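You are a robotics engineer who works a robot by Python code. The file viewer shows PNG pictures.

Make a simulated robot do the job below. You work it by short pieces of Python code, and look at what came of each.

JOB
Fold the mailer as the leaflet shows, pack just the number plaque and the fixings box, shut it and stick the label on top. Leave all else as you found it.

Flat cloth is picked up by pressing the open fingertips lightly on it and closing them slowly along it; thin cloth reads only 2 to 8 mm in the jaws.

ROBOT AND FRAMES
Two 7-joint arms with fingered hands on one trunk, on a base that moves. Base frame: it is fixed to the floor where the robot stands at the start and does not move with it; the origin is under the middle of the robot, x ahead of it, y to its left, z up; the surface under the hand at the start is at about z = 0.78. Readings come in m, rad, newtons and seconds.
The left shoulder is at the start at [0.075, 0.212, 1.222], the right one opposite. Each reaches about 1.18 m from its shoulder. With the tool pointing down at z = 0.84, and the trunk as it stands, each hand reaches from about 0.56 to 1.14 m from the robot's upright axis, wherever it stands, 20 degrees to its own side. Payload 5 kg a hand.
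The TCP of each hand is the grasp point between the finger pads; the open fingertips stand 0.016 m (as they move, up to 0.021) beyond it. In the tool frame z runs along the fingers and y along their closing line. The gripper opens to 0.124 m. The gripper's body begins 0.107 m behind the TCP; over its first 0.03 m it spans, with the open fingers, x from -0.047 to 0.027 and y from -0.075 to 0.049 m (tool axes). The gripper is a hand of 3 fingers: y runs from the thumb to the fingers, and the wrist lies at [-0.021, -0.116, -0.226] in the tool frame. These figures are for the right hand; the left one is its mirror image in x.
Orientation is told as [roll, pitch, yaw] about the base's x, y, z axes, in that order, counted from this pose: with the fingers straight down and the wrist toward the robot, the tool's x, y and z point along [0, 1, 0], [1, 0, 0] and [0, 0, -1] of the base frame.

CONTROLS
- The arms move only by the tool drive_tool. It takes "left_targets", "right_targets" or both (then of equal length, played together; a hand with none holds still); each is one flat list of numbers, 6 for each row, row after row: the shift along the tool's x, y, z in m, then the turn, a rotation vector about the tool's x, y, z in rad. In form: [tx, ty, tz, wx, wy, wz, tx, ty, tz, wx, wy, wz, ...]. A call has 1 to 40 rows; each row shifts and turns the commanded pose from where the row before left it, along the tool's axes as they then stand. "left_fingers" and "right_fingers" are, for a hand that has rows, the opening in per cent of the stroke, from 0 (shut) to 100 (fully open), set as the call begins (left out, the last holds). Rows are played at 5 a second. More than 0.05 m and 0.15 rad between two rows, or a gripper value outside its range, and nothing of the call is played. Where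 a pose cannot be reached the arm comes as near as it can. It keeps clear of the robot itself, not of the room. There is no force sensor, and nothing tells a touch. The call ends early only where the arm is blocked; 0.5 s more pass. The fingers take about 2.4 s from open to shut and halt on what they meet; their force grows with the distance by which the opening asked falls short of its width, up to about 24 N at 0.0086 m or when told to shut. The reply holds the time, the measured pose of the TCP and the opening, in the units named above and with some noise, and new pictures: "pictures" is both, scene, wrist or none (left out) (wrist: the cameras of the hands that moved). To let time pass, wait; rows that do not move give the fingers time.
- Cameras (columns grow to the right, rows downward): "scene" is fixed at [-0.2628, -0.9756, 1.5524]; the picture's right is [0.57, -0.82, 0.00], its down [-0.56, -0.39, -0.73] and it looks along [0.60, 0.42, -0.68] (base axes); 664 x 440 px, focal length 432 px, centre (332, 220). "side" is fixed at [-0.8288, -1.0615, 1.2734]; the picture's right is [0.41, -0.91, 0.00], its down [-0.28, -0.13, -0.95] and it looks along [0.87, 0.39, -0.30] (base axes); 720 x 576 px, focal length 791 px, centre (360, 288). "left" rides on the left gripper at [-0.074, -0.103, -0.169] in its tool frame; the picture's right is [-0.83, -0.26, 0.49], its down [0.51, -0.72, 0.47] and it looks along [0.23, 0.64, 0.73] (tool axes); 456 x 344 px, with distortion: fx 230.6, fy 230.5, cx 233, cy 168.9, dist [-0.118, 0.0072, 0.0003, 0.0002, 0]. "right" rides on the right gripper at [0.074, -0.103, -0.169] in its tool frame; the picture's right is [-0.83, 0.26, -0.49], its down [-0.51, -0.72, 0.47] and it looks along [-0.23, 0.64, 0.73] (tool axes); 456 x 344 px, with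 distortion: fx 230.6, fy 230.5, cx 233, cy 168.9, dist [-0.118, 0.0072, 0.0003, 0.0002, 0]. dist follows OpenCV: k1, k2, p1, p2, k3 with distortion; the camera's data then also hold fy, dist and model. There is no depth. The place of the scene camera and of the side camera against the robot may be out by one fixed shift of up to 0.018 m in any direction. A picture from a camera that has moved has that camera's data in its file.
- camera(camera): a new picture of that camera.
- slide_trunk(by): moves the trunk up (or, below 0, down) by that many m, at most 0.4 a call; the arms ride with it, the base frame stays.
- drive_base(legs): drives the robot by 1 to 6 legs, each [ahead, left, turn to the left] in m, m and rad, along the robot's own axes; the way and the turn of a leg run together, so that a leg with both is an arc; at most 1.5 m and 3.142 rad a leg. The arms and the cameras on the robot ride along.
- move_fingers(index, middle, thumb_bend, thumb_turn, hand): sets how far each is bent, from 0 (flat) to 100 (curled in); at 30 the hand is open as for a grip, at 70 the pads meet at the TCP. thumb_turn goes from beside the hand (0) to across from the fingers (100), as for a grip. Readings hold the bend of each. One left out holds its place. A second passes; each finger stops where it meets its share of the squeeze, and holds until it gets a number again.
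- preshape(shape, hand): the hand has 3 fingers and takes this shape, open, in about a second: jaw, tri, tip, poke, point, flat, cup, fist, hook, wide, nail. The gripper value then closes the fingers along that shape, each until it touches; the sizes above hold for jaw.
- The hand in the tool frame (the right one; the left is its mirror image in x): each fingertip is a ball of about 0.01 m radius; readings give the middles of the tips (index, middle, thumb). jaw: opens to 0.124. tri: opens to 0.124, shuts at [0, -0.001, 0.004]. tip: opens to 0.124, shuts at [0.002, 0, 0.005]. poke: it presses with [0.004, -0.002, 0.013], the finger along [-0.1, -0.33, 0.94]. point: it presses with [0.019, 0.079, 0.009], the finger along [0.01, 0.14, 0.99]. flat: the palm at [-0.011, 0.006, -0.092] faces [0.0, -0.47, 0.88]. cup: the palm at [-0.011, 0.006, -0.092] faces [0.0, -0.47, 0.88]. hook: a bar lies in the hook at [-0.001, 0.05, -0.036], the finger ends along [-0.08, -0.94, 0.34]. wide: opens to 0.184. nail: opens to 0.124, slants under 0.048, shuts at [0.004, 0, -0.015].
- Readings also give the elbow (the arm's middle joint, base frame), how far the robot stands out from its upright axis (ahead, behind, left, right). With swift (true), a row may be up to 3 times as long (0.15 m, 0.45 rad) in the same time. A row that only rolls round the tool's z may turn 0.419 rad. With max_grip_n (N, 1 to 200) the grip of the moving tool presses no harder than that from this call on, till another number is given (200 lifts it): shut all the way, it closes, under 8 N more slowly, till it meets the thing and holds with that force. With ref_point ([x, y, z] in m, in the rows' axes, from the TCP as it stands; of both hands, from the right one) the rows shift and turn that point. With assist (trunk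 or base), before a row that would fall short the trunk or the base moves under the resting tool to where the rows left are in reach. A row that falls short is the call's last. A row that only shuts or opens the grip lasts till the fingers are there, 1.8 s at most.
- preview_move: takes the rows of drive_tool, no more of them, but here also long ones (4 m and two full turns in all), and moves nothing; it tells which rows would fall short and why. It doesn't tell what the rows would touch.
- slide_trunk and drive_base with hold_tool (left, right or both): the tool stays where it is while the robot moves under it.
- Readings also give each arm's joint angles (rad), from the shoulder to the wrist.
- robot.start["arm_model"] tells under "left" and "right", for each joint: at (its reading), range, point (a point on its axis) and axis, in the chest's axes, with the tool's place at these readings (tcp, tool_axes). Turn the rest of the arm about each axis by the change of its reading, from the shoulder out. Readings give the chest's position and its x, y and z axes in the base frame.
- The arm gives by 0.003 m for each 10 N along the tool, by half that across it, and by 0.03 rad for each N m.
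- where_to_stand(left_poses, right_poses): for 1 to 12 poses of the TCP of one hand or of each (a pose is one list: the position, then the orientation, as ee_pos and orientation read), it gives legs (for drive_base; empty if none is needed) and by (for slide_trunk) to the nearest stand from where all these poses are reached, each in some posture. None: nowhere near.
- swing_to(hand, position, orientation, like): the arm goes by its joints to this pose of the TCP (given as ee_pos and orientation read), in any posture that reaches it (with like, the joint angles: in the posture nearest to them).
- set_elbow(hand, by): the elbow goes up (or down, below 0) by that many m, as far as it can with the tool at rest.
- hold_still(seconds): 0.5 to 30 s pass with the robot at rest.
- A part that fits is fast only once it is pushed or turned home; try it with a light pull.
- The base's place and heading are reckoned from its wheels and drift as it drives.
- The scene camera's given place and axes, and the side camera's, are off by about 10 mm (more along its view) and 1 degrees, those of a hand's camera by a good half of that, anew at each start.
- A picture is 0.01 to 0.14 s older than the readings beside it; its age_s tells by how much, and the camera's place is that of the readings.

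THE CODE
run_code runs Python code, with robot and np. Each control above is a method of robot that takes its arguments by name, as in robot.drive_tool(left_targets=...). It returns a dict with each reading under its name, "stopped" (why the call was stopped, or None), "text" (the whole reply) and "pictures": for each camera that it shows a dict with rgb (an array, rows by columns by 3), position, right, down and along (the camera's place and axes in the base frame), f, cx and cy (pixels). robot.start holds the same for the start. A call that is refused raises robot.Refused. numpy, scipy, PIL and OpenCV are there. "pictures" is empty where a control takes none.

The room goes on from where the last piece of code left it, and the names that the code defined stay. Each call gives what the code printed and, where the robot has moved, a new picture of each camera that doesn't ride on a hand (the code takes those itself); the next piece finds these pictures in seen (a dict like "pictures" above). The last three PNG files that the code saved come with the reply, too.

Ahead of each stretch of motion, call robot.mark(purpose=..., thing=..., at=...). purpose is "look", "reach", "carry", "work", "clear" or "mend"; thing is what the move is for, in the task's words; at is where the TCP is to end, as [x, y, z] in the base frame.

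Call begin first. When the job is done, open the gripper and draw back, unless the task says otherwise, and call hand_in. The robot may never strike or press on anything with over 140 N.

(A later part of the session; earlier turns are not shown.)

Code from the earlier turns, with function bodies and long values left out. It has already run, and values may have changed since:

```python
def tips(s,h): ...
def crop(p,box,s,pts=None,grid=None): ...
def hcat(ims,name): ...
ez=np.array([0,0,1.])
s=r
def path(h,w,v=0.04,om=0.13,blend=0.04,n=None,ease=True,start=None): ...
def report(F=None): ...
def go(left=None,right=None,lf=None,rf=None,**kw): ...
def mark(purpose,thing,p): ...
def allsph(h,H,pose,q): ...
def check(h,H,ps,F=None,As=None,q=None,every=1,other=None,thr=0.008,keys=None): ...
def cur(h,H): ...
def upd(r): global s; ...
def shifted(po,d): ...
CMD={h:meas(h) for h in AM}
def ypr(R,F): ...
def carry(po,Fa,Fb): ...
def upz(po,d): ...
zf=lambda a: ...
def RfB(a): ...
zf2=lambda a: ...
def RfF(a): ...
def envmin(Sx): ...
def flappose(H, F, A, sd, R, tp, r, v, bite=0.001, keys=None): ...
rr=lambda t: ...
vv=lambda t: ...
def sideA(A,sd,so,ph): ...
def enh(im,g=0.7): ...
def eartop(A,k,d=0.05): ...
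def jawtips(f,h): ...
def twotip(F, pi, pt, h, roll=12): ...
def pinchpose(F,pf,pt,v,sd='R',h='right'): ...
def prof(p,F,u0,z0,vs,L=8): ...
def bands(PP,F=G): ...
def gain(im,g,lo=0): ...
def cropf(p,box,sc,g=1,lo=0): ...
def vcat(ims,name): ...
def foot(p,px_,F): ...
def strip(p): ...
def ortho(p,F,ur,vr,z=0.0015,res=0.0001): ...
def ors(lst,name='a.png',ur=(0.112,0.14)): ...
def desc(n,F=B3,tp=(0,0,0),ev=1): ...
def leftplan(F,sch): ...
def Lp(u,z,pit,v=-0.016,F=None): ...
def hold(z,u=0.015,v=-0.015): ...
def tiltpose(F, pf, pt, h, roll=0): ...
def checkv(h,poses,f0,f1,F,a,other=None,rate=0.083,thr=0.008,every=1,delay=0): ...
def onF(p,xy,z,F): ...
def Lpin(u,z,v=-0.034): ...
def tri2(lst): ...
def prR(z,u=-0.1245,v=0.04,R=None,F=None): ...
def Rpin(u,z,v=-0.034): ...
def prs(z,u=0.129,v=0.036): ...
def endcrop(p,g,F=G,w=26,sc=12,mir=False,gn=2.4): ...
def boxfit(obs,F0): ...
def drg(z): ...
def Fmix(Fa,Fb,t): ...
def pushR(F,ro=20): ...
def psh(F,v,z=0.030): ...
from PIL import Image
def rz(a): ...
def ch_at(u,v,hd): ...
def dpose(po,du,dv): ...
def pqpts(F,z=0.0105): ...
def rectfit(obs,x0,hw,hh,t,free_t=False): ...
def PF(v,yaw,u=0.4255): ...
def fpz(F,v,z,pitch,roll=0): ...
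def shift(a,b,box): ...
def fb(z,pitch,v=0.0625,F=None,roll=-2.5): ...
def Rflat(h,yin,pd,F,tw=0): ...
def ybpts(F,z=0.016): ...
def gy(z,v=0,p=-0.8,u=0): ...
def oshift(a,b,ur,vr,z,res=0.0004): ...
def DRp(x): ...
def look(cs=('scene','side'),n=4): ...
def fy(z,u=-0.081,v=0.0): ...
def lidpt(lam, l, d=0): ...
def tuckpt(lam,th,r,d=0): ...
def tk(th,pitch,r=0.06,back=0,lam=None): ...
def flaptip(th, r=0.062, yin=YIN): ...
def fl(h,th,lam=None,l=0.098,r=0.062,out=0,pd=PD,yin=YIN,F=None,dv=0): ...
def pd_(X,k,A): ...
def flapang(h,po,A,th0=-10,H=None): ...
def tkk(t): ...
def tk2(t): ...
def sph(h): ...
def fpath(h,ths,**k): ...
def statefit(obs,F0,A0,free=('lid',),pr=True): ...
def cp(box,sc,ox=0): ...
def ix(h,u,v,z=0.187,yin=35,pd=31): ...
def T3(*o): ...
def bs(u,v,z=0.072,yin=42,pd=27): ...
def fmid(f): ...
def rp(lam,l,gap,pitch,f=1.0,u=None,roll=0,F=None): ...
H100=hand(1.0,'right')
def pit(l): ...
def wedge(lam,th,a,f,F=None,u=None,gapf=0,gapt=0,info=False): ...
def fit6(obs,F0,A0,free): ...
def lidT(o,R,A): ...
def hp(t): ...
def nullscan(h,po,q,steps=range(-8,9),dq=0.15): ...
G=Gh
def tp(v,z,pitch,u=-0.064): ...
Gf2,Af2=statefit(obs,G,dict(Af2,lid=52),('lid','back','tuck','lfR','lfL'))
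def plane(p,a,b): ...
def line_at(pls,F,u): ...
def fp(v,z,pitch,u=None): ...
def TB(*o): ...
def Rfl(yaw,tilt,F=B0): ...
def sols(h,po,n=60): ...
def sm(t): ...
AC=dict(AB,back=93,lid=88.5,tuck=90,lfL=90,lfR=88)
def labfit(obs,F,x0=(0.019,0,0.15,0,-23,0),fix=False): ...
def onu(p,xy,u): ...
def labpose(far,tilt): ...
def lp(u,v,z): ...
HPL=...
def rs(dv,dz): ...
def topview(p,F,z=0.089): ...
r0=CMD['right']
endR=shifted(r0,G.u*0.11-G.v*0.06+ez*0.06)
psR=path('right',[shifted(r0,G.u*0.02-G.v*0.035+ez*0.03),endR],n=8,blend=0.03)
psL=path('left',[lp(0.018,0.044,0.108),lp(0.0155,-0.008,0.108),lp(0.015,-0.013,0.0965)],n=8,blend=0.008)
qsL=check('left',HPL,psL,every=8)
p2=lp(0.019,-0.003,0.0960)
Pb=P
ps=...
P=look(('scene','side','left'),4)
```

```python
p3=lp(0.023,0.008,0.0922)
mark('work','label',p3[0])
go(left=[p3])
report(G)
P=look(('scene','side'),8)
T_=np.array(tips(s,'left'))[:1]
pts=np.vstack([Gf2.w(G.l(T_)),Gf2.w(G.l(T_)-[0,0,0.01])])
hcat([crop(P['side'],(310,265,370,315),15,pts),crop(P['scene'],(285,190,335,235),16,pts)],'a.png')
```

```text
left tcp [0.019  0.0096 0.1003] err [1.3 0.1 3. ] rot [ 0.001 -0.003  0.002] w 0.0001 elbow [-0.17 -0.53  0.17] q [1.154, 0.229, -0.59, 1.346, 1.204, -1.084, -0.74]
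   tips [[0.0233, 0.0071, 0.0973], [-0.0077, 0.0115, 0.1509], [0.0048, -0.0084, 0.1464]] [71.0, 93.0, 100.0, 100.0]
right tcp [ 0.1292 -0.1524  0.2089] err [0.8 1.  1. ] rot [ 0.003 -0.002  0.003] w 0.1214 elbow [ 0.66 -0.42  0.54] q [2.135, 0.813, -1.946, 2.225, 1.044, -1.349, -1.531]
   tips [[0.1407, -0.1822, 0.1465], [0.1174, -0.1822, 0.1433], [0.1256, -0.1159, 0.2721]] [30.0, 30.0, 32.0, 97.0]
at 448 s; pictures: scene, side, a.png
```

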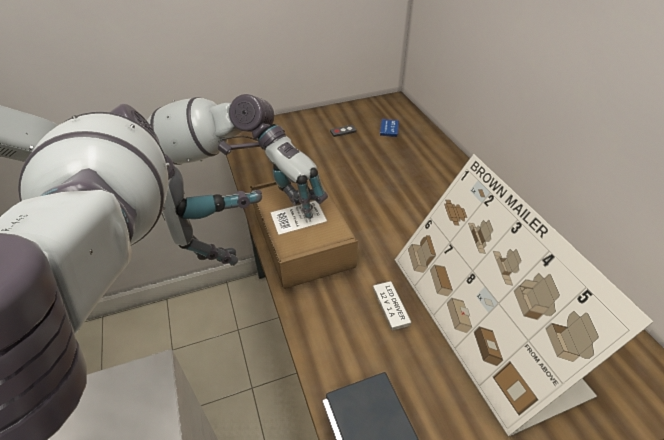

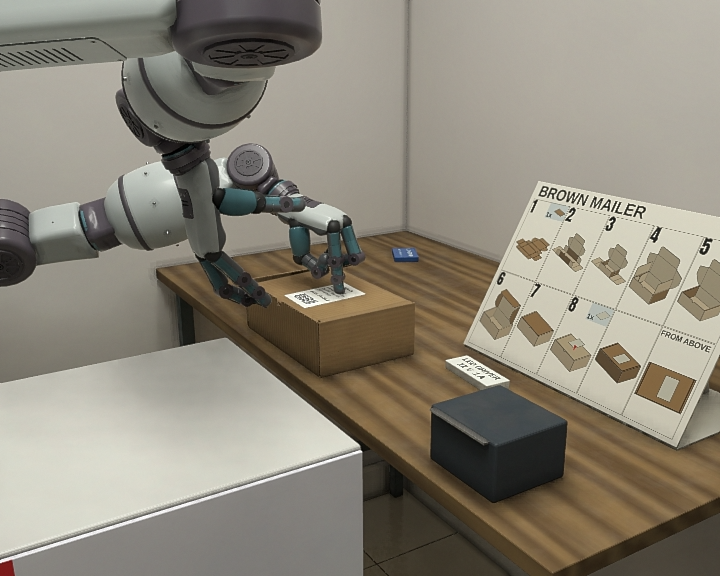

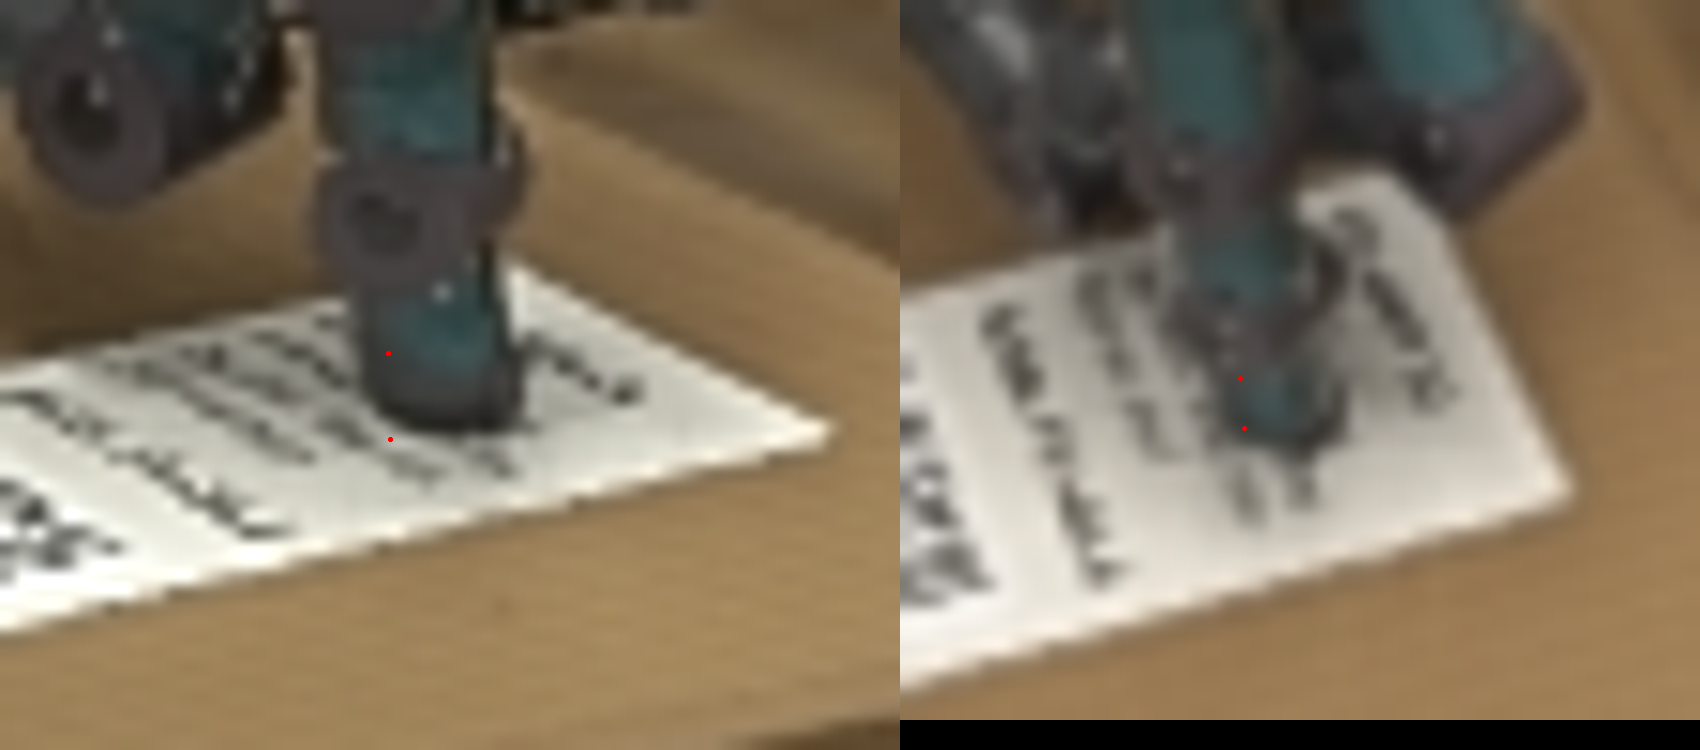

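```python
spots=[(-0.008,0.028,0.094),(0.034,0.028,0.094),(0.034,-0.054,0.092),(-0.008,-0.054,0.092)]
cur_=(0.023,0.008); ps=[]
for u,v,z in spots:
    d=np.hypot(u-cur_[0],v-cur_[1]); n=1 if d<0.05 else 3
    ps.append(lp(cur_[0],cur_[1],0.104))
    for t in (np.arange(n)+1)/(n+1): ps.append(lp(cur_[0]+(u-cur_[0])*t,cur_[1]+(v-cur_[1])*t,0.110))
    ps+= [lp(u,v,0.104),lp(u,v,z+0.002),lp(u,v,z),lp(u,v,z)]
    cur_=(u,v)
print(len(ps))
_=check('left',HPL,ps,other=cur('right',H100),every=6)
mark('work','label',ps[-1][0])
go(left=ps)
report(G)
endL=lp(-0.16,-0.10,0.23)
pe=path('left',[lp(-0.008,-0.054,0.125),endL],v=0.035,blend=0.03)
_=check('left',HPL,pe,G,AC,other=cur('right',H100),every=3)
```

```text
26
0  m0.64 q [ 1.2  0.2 -0.6  1.4  1.2 -1.1 -0.7] el [-0.18 -0.53  0.17] {}
6  m0.65 q [ 1.2  0.2 -0.6  1.3  1.3 -1.1 -0.8] el [-0.18 -0.52  0.18] {}
12  m0.60 q [ 1.2  0.2 -0.6  1.3  1.2 -1.1 -0.8] el [-0.16 -0.52  0.18] {}
18  m0.69 q [ 1.1  0.3 -0.6  1.6  1.1 -1.1 -0.6] el [-0.19 -0.58  0.14] {}
24  m0.74 q [ 1.   0.3 -0.6  1.6  1.2 -1.1 -0.7] el [-0.22 -0.59  0.15] {}
25  m0.74 q [ 1.   0.3 -0.6  1.6  1.2 -1.1 -0.7] el [-0.22 -0.59  0.15] {}
left tcp [-0.0132 -0.0511  0.0986] err [0.1 1.4 1.5] rot [ 0.003 -0.001  0.002] w 0.0001 elbow [-0.22 -0.58  0.14] q [1.042, 0.333, -0.565, 1.562, 1.197, -1.107, -0.667]
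   tips [[-0.009, -0.0529, 0.0953], [-0.0398, -0.0493, 0.1492], [-0.0273, -0.0692, 0.1447]] [71.0, 93.0, 100.0, 100.0]
right tcp [ 0.129  -0.1519  0.2084] err [0.6 1.5 0.5] rot [ 0.003 -0.002  0.003] w 0.1214 elbow [ 0.65 -0.42  0.54] q [2.133, 0.812, -1.946, 2.224, 1.044, -1.349, -1.531]
   tips [[0.1405, -0.1817, 0.146], [0.1173, -0.1817, 0.1428], [0.1254, -0.1154, 0.2716]] [30.0, 30.0, 32.0, 97.0]
0  m0.74 q [ 1.1  0.3 -0.6  1.6  1.2 -1.1 -0.6] el [-0.22 -0.58  0.15] {}
3  m0.79 q [ 1.1  0.4 -0.5  1.7  1.3 -1.2 -0.6] el [-0.27 -0.59  0.17] {}
6  m0.71 q [ 1.1  0.6 -0.4  1.8  1.4 -1.3 -0.6] el [-0.32 -0.61  0.19] {}
7  m0.70 q [ 1.1  0.6 -0.4  1.8  1.4 -1.3 -0.6] el [-0.32 -0.61  0.19] {}
at 453 s; pictures: scene, side
```

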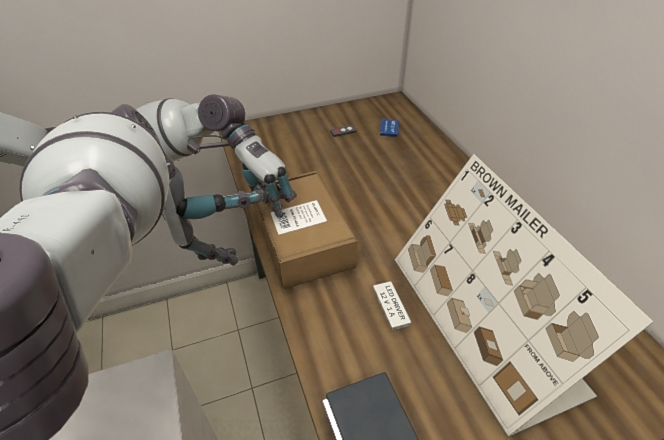

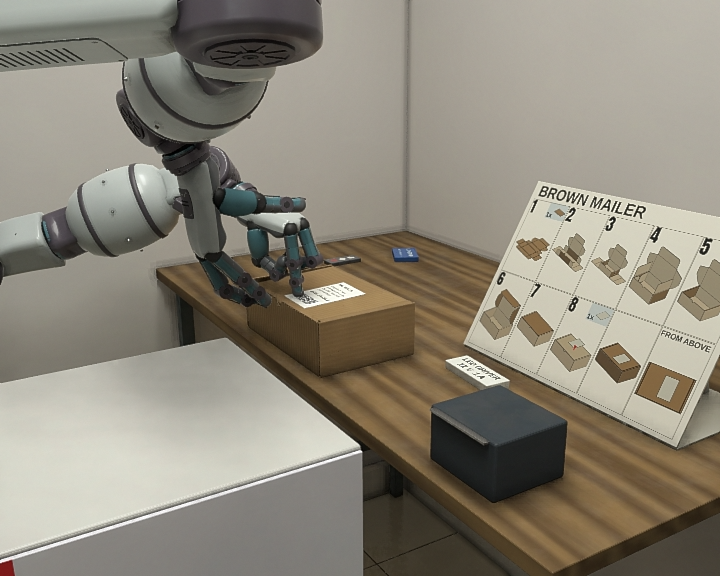

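```python
endL=lp(-0.10,-0.07,0.26)
pe=path('left',[lp(-0.009,-0.054,0.135),endL],v=0.035,blend=0.03)
_=check('left',HPL,pe,G,AC,other=cur('right',H100),every=3)
mark('clear','label',endL[0])
go(left=pe)
upd(robot.preshape(shape='jaw',hand='left'))
report(G)
P=look(('scene','side','left','right'),6)
hcat([crop(P['scene'],(235,150,375,295),6),crop(P['side'],(235,235,425,385),5)],'a.png')
hcat([cropf(P['left'],(0,0,456,344),2,1.1),cropf(P['right'],(0,0,456,344),2,1.1)],'b.png')
```

```text
0  m0.74 q [ 1.1  0.3 -0.6  1.6  1.2 -1.1 -0.6] el [-0.22 -0.58  0.15] {}
3  m0.77 q [ 1.1  0.4 -0.5  1.7  1.3 -1.2 -0.6] el [-0.26 -0.57  0.18] {}
6  m0.69 q [ 1.2  0.5 -0.4  1.7  1.3 -1.3 -0.5] el [-0.28 -0.56  0.21] {}
left tcp [-0.1069 -0.0644  0.2637] err [-1.6  4.1 -1.4] rot [-0.001  0.002  0.001] w 0.1142 elbow [-0.29 -0.56  0.21] q [1.183, 0.471, -0.449, 1.703, 1.34, -1.318, -0.527]
   tips [[-0.0448, -0.0394, 0.283], [-0.0551, -0.0214, 0.2815], [-0.1624, -0.0944, 0.2375]] [31.0, 32.0, 35.0, 98.0]
right tcp [ 0.1285 -0.1517  0.2061] err [ 0.2  1.6 -1.8] rot [ 0.003 -0.002  0.003] w 0.1214 elbow [ 0.65 -0.42  0.54] q [2.135, 0.812, -1.946, 2.224, 1.044, -1.349, -1.531]
   tips [[0.1401, -0.1815, 0.1437], [0.1168, -0.1816, 0.1405], [0.1249, -0.1152, 0.2693]] [30.0, 30.0, 32.0, 97.0]
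at 459 s; pictures: scene, side, a.png, b.png
```

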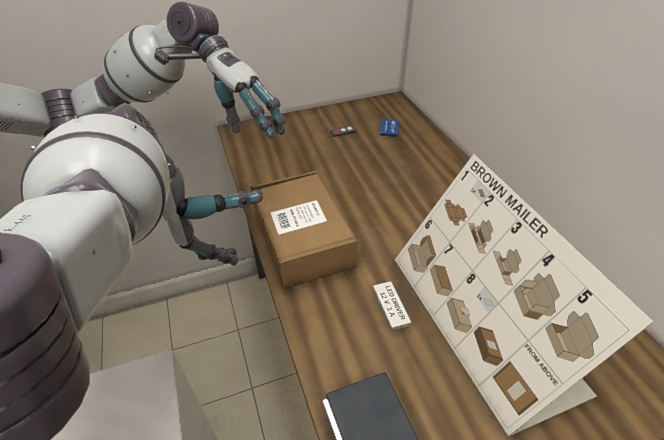

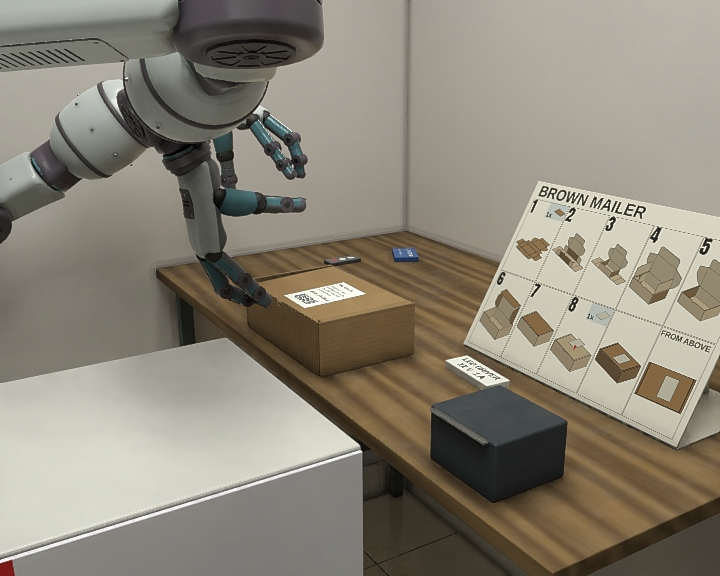

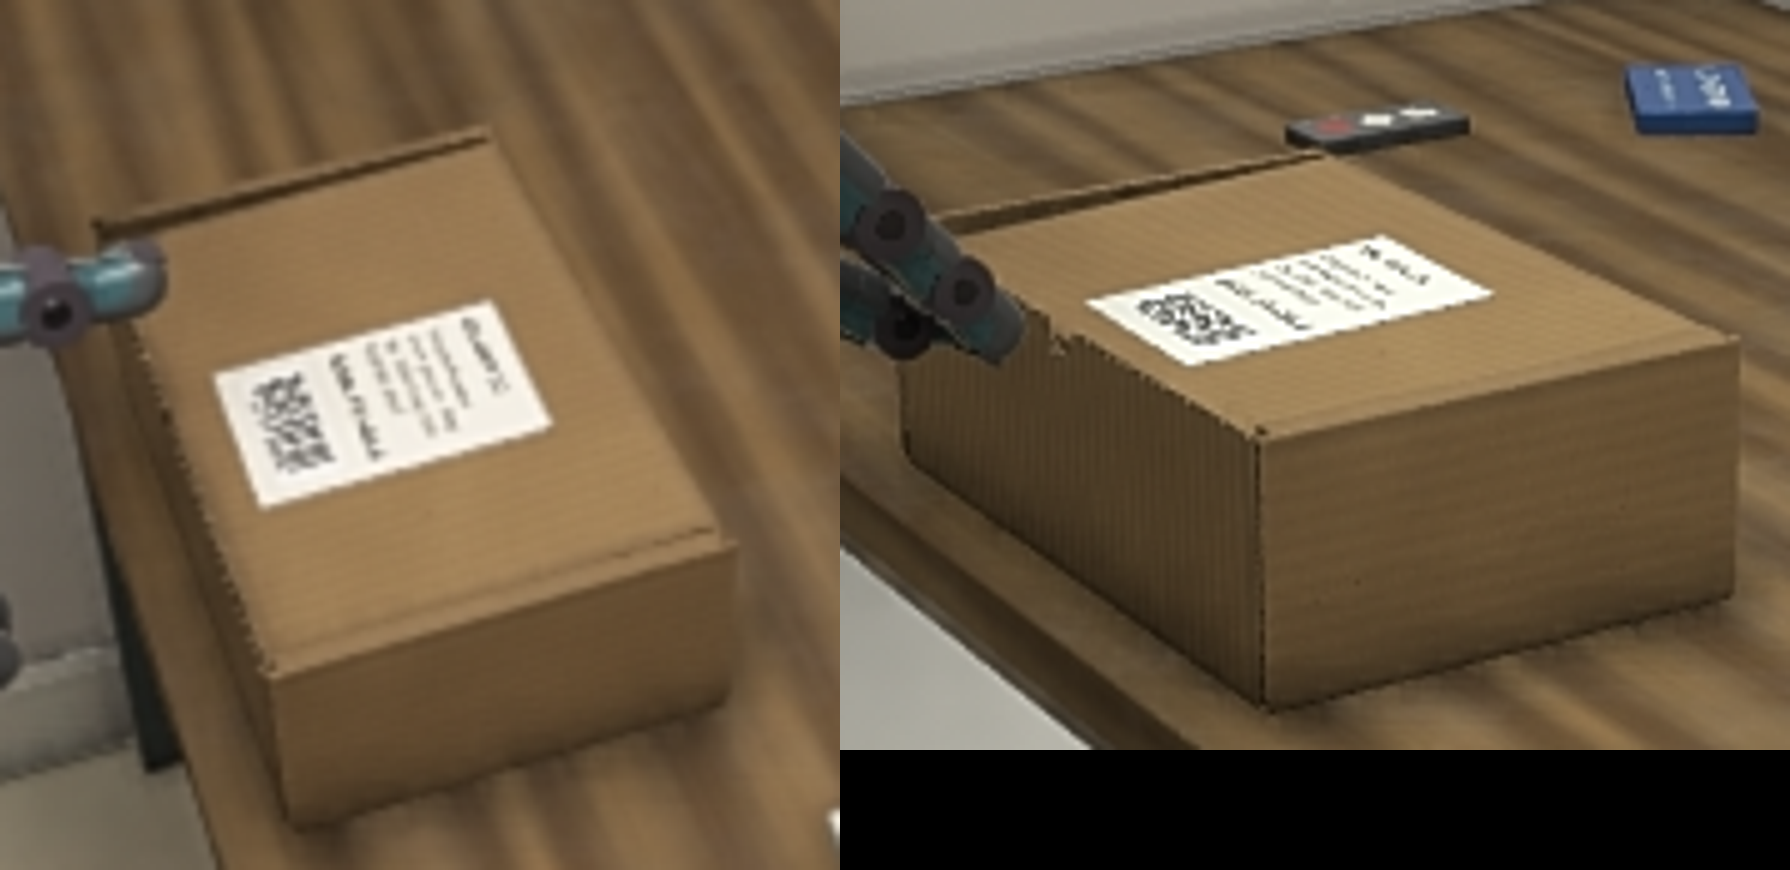

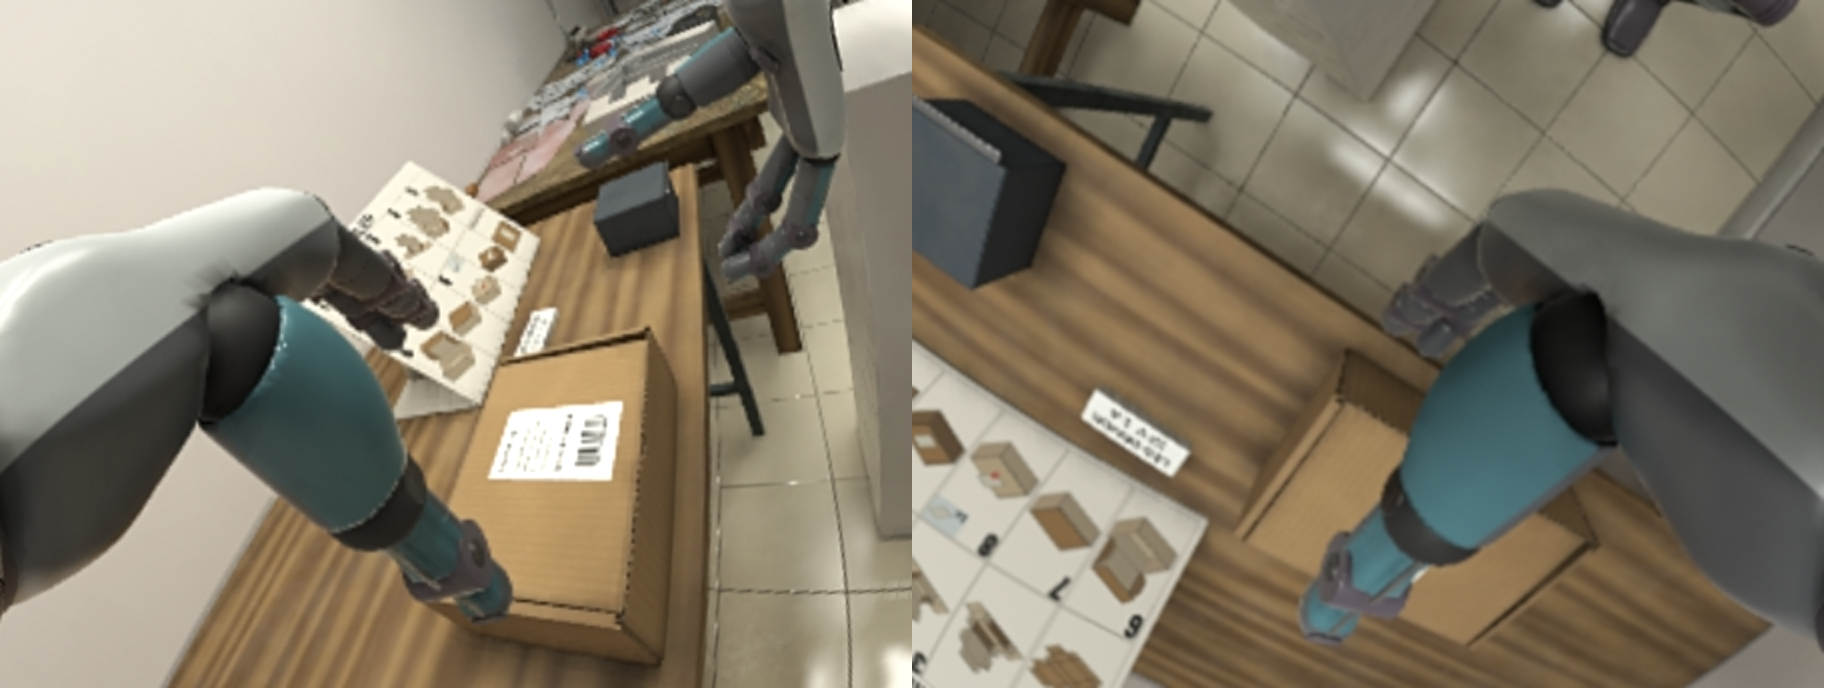

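```python
st=robot.start['pictures']; print(st.keys())
im=lambda p:Image.fromarray(np.asarray(p['rgb']).astype(np.uint8))
hcat([im(st['scene']).resize((900,596)),im(P['scene']).resize((900,596))],'a.png')
if 'side' in st: hcat([im(st['side']).resize((900,720)),im(P['side']).resize((900,720))],'b.png')
```

```text
dict_keys(['scene', 'right', 'left', 'side'])
at 459 s; pictures: a.png, b.png
```

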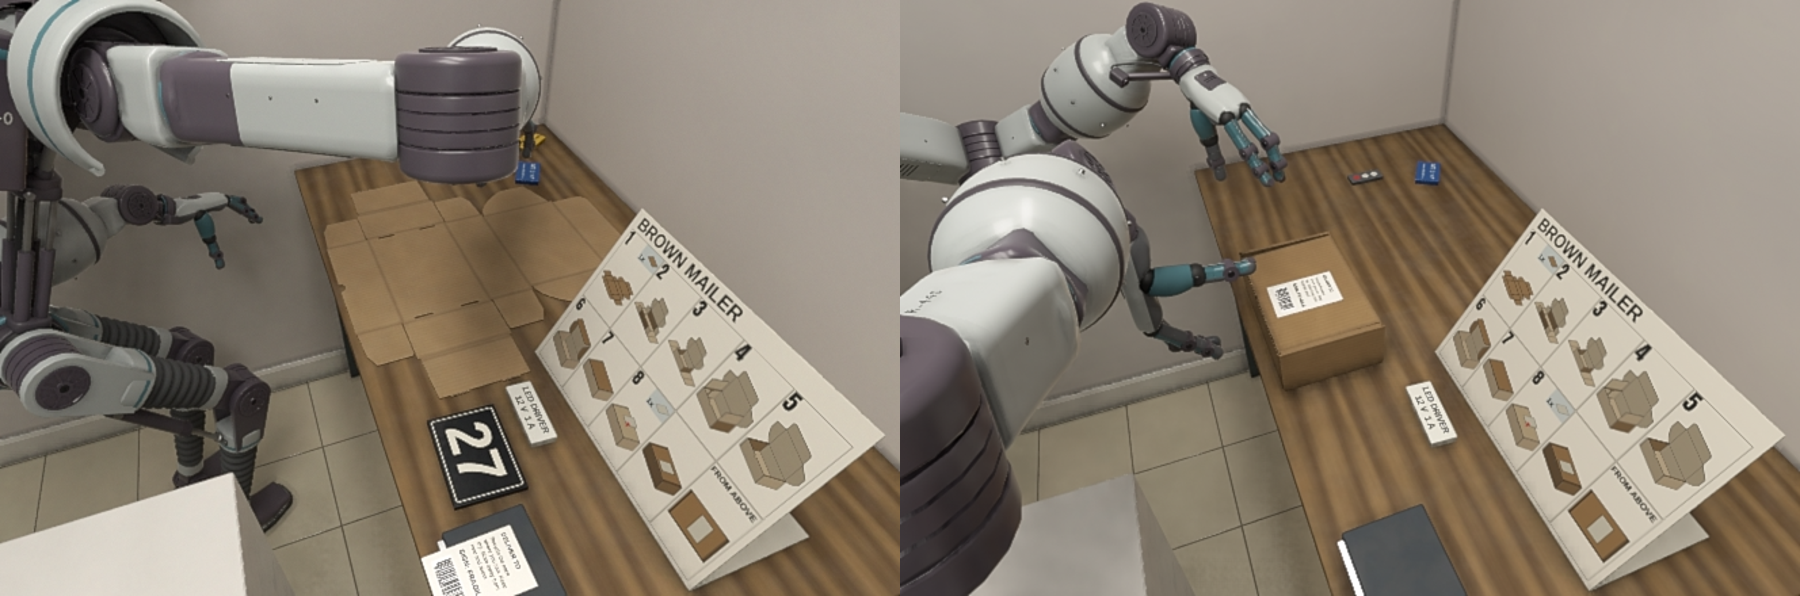

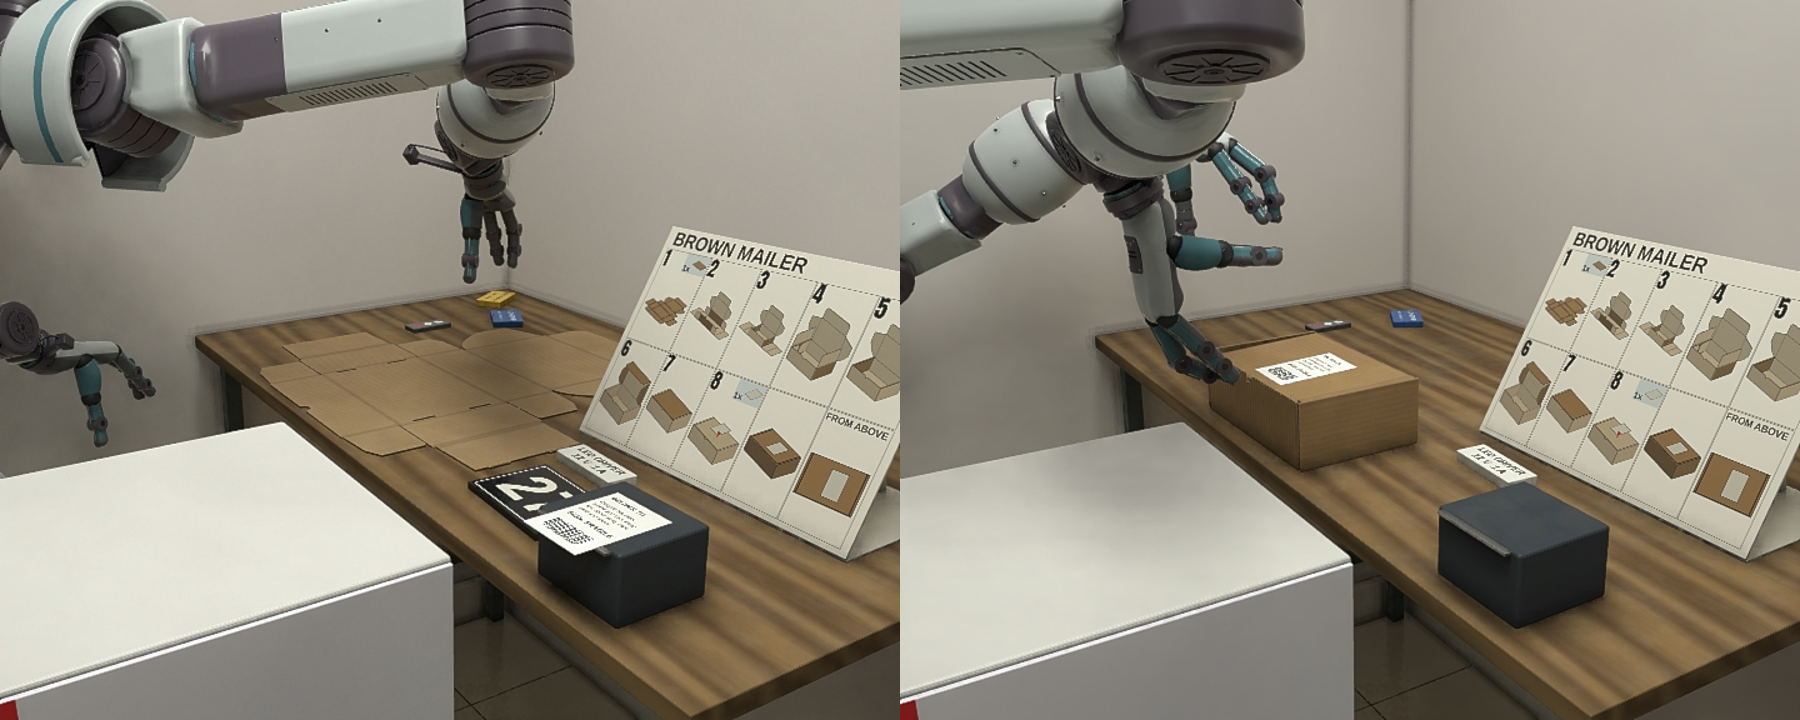

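Request:
hand_in()

```text
Handed in.
```

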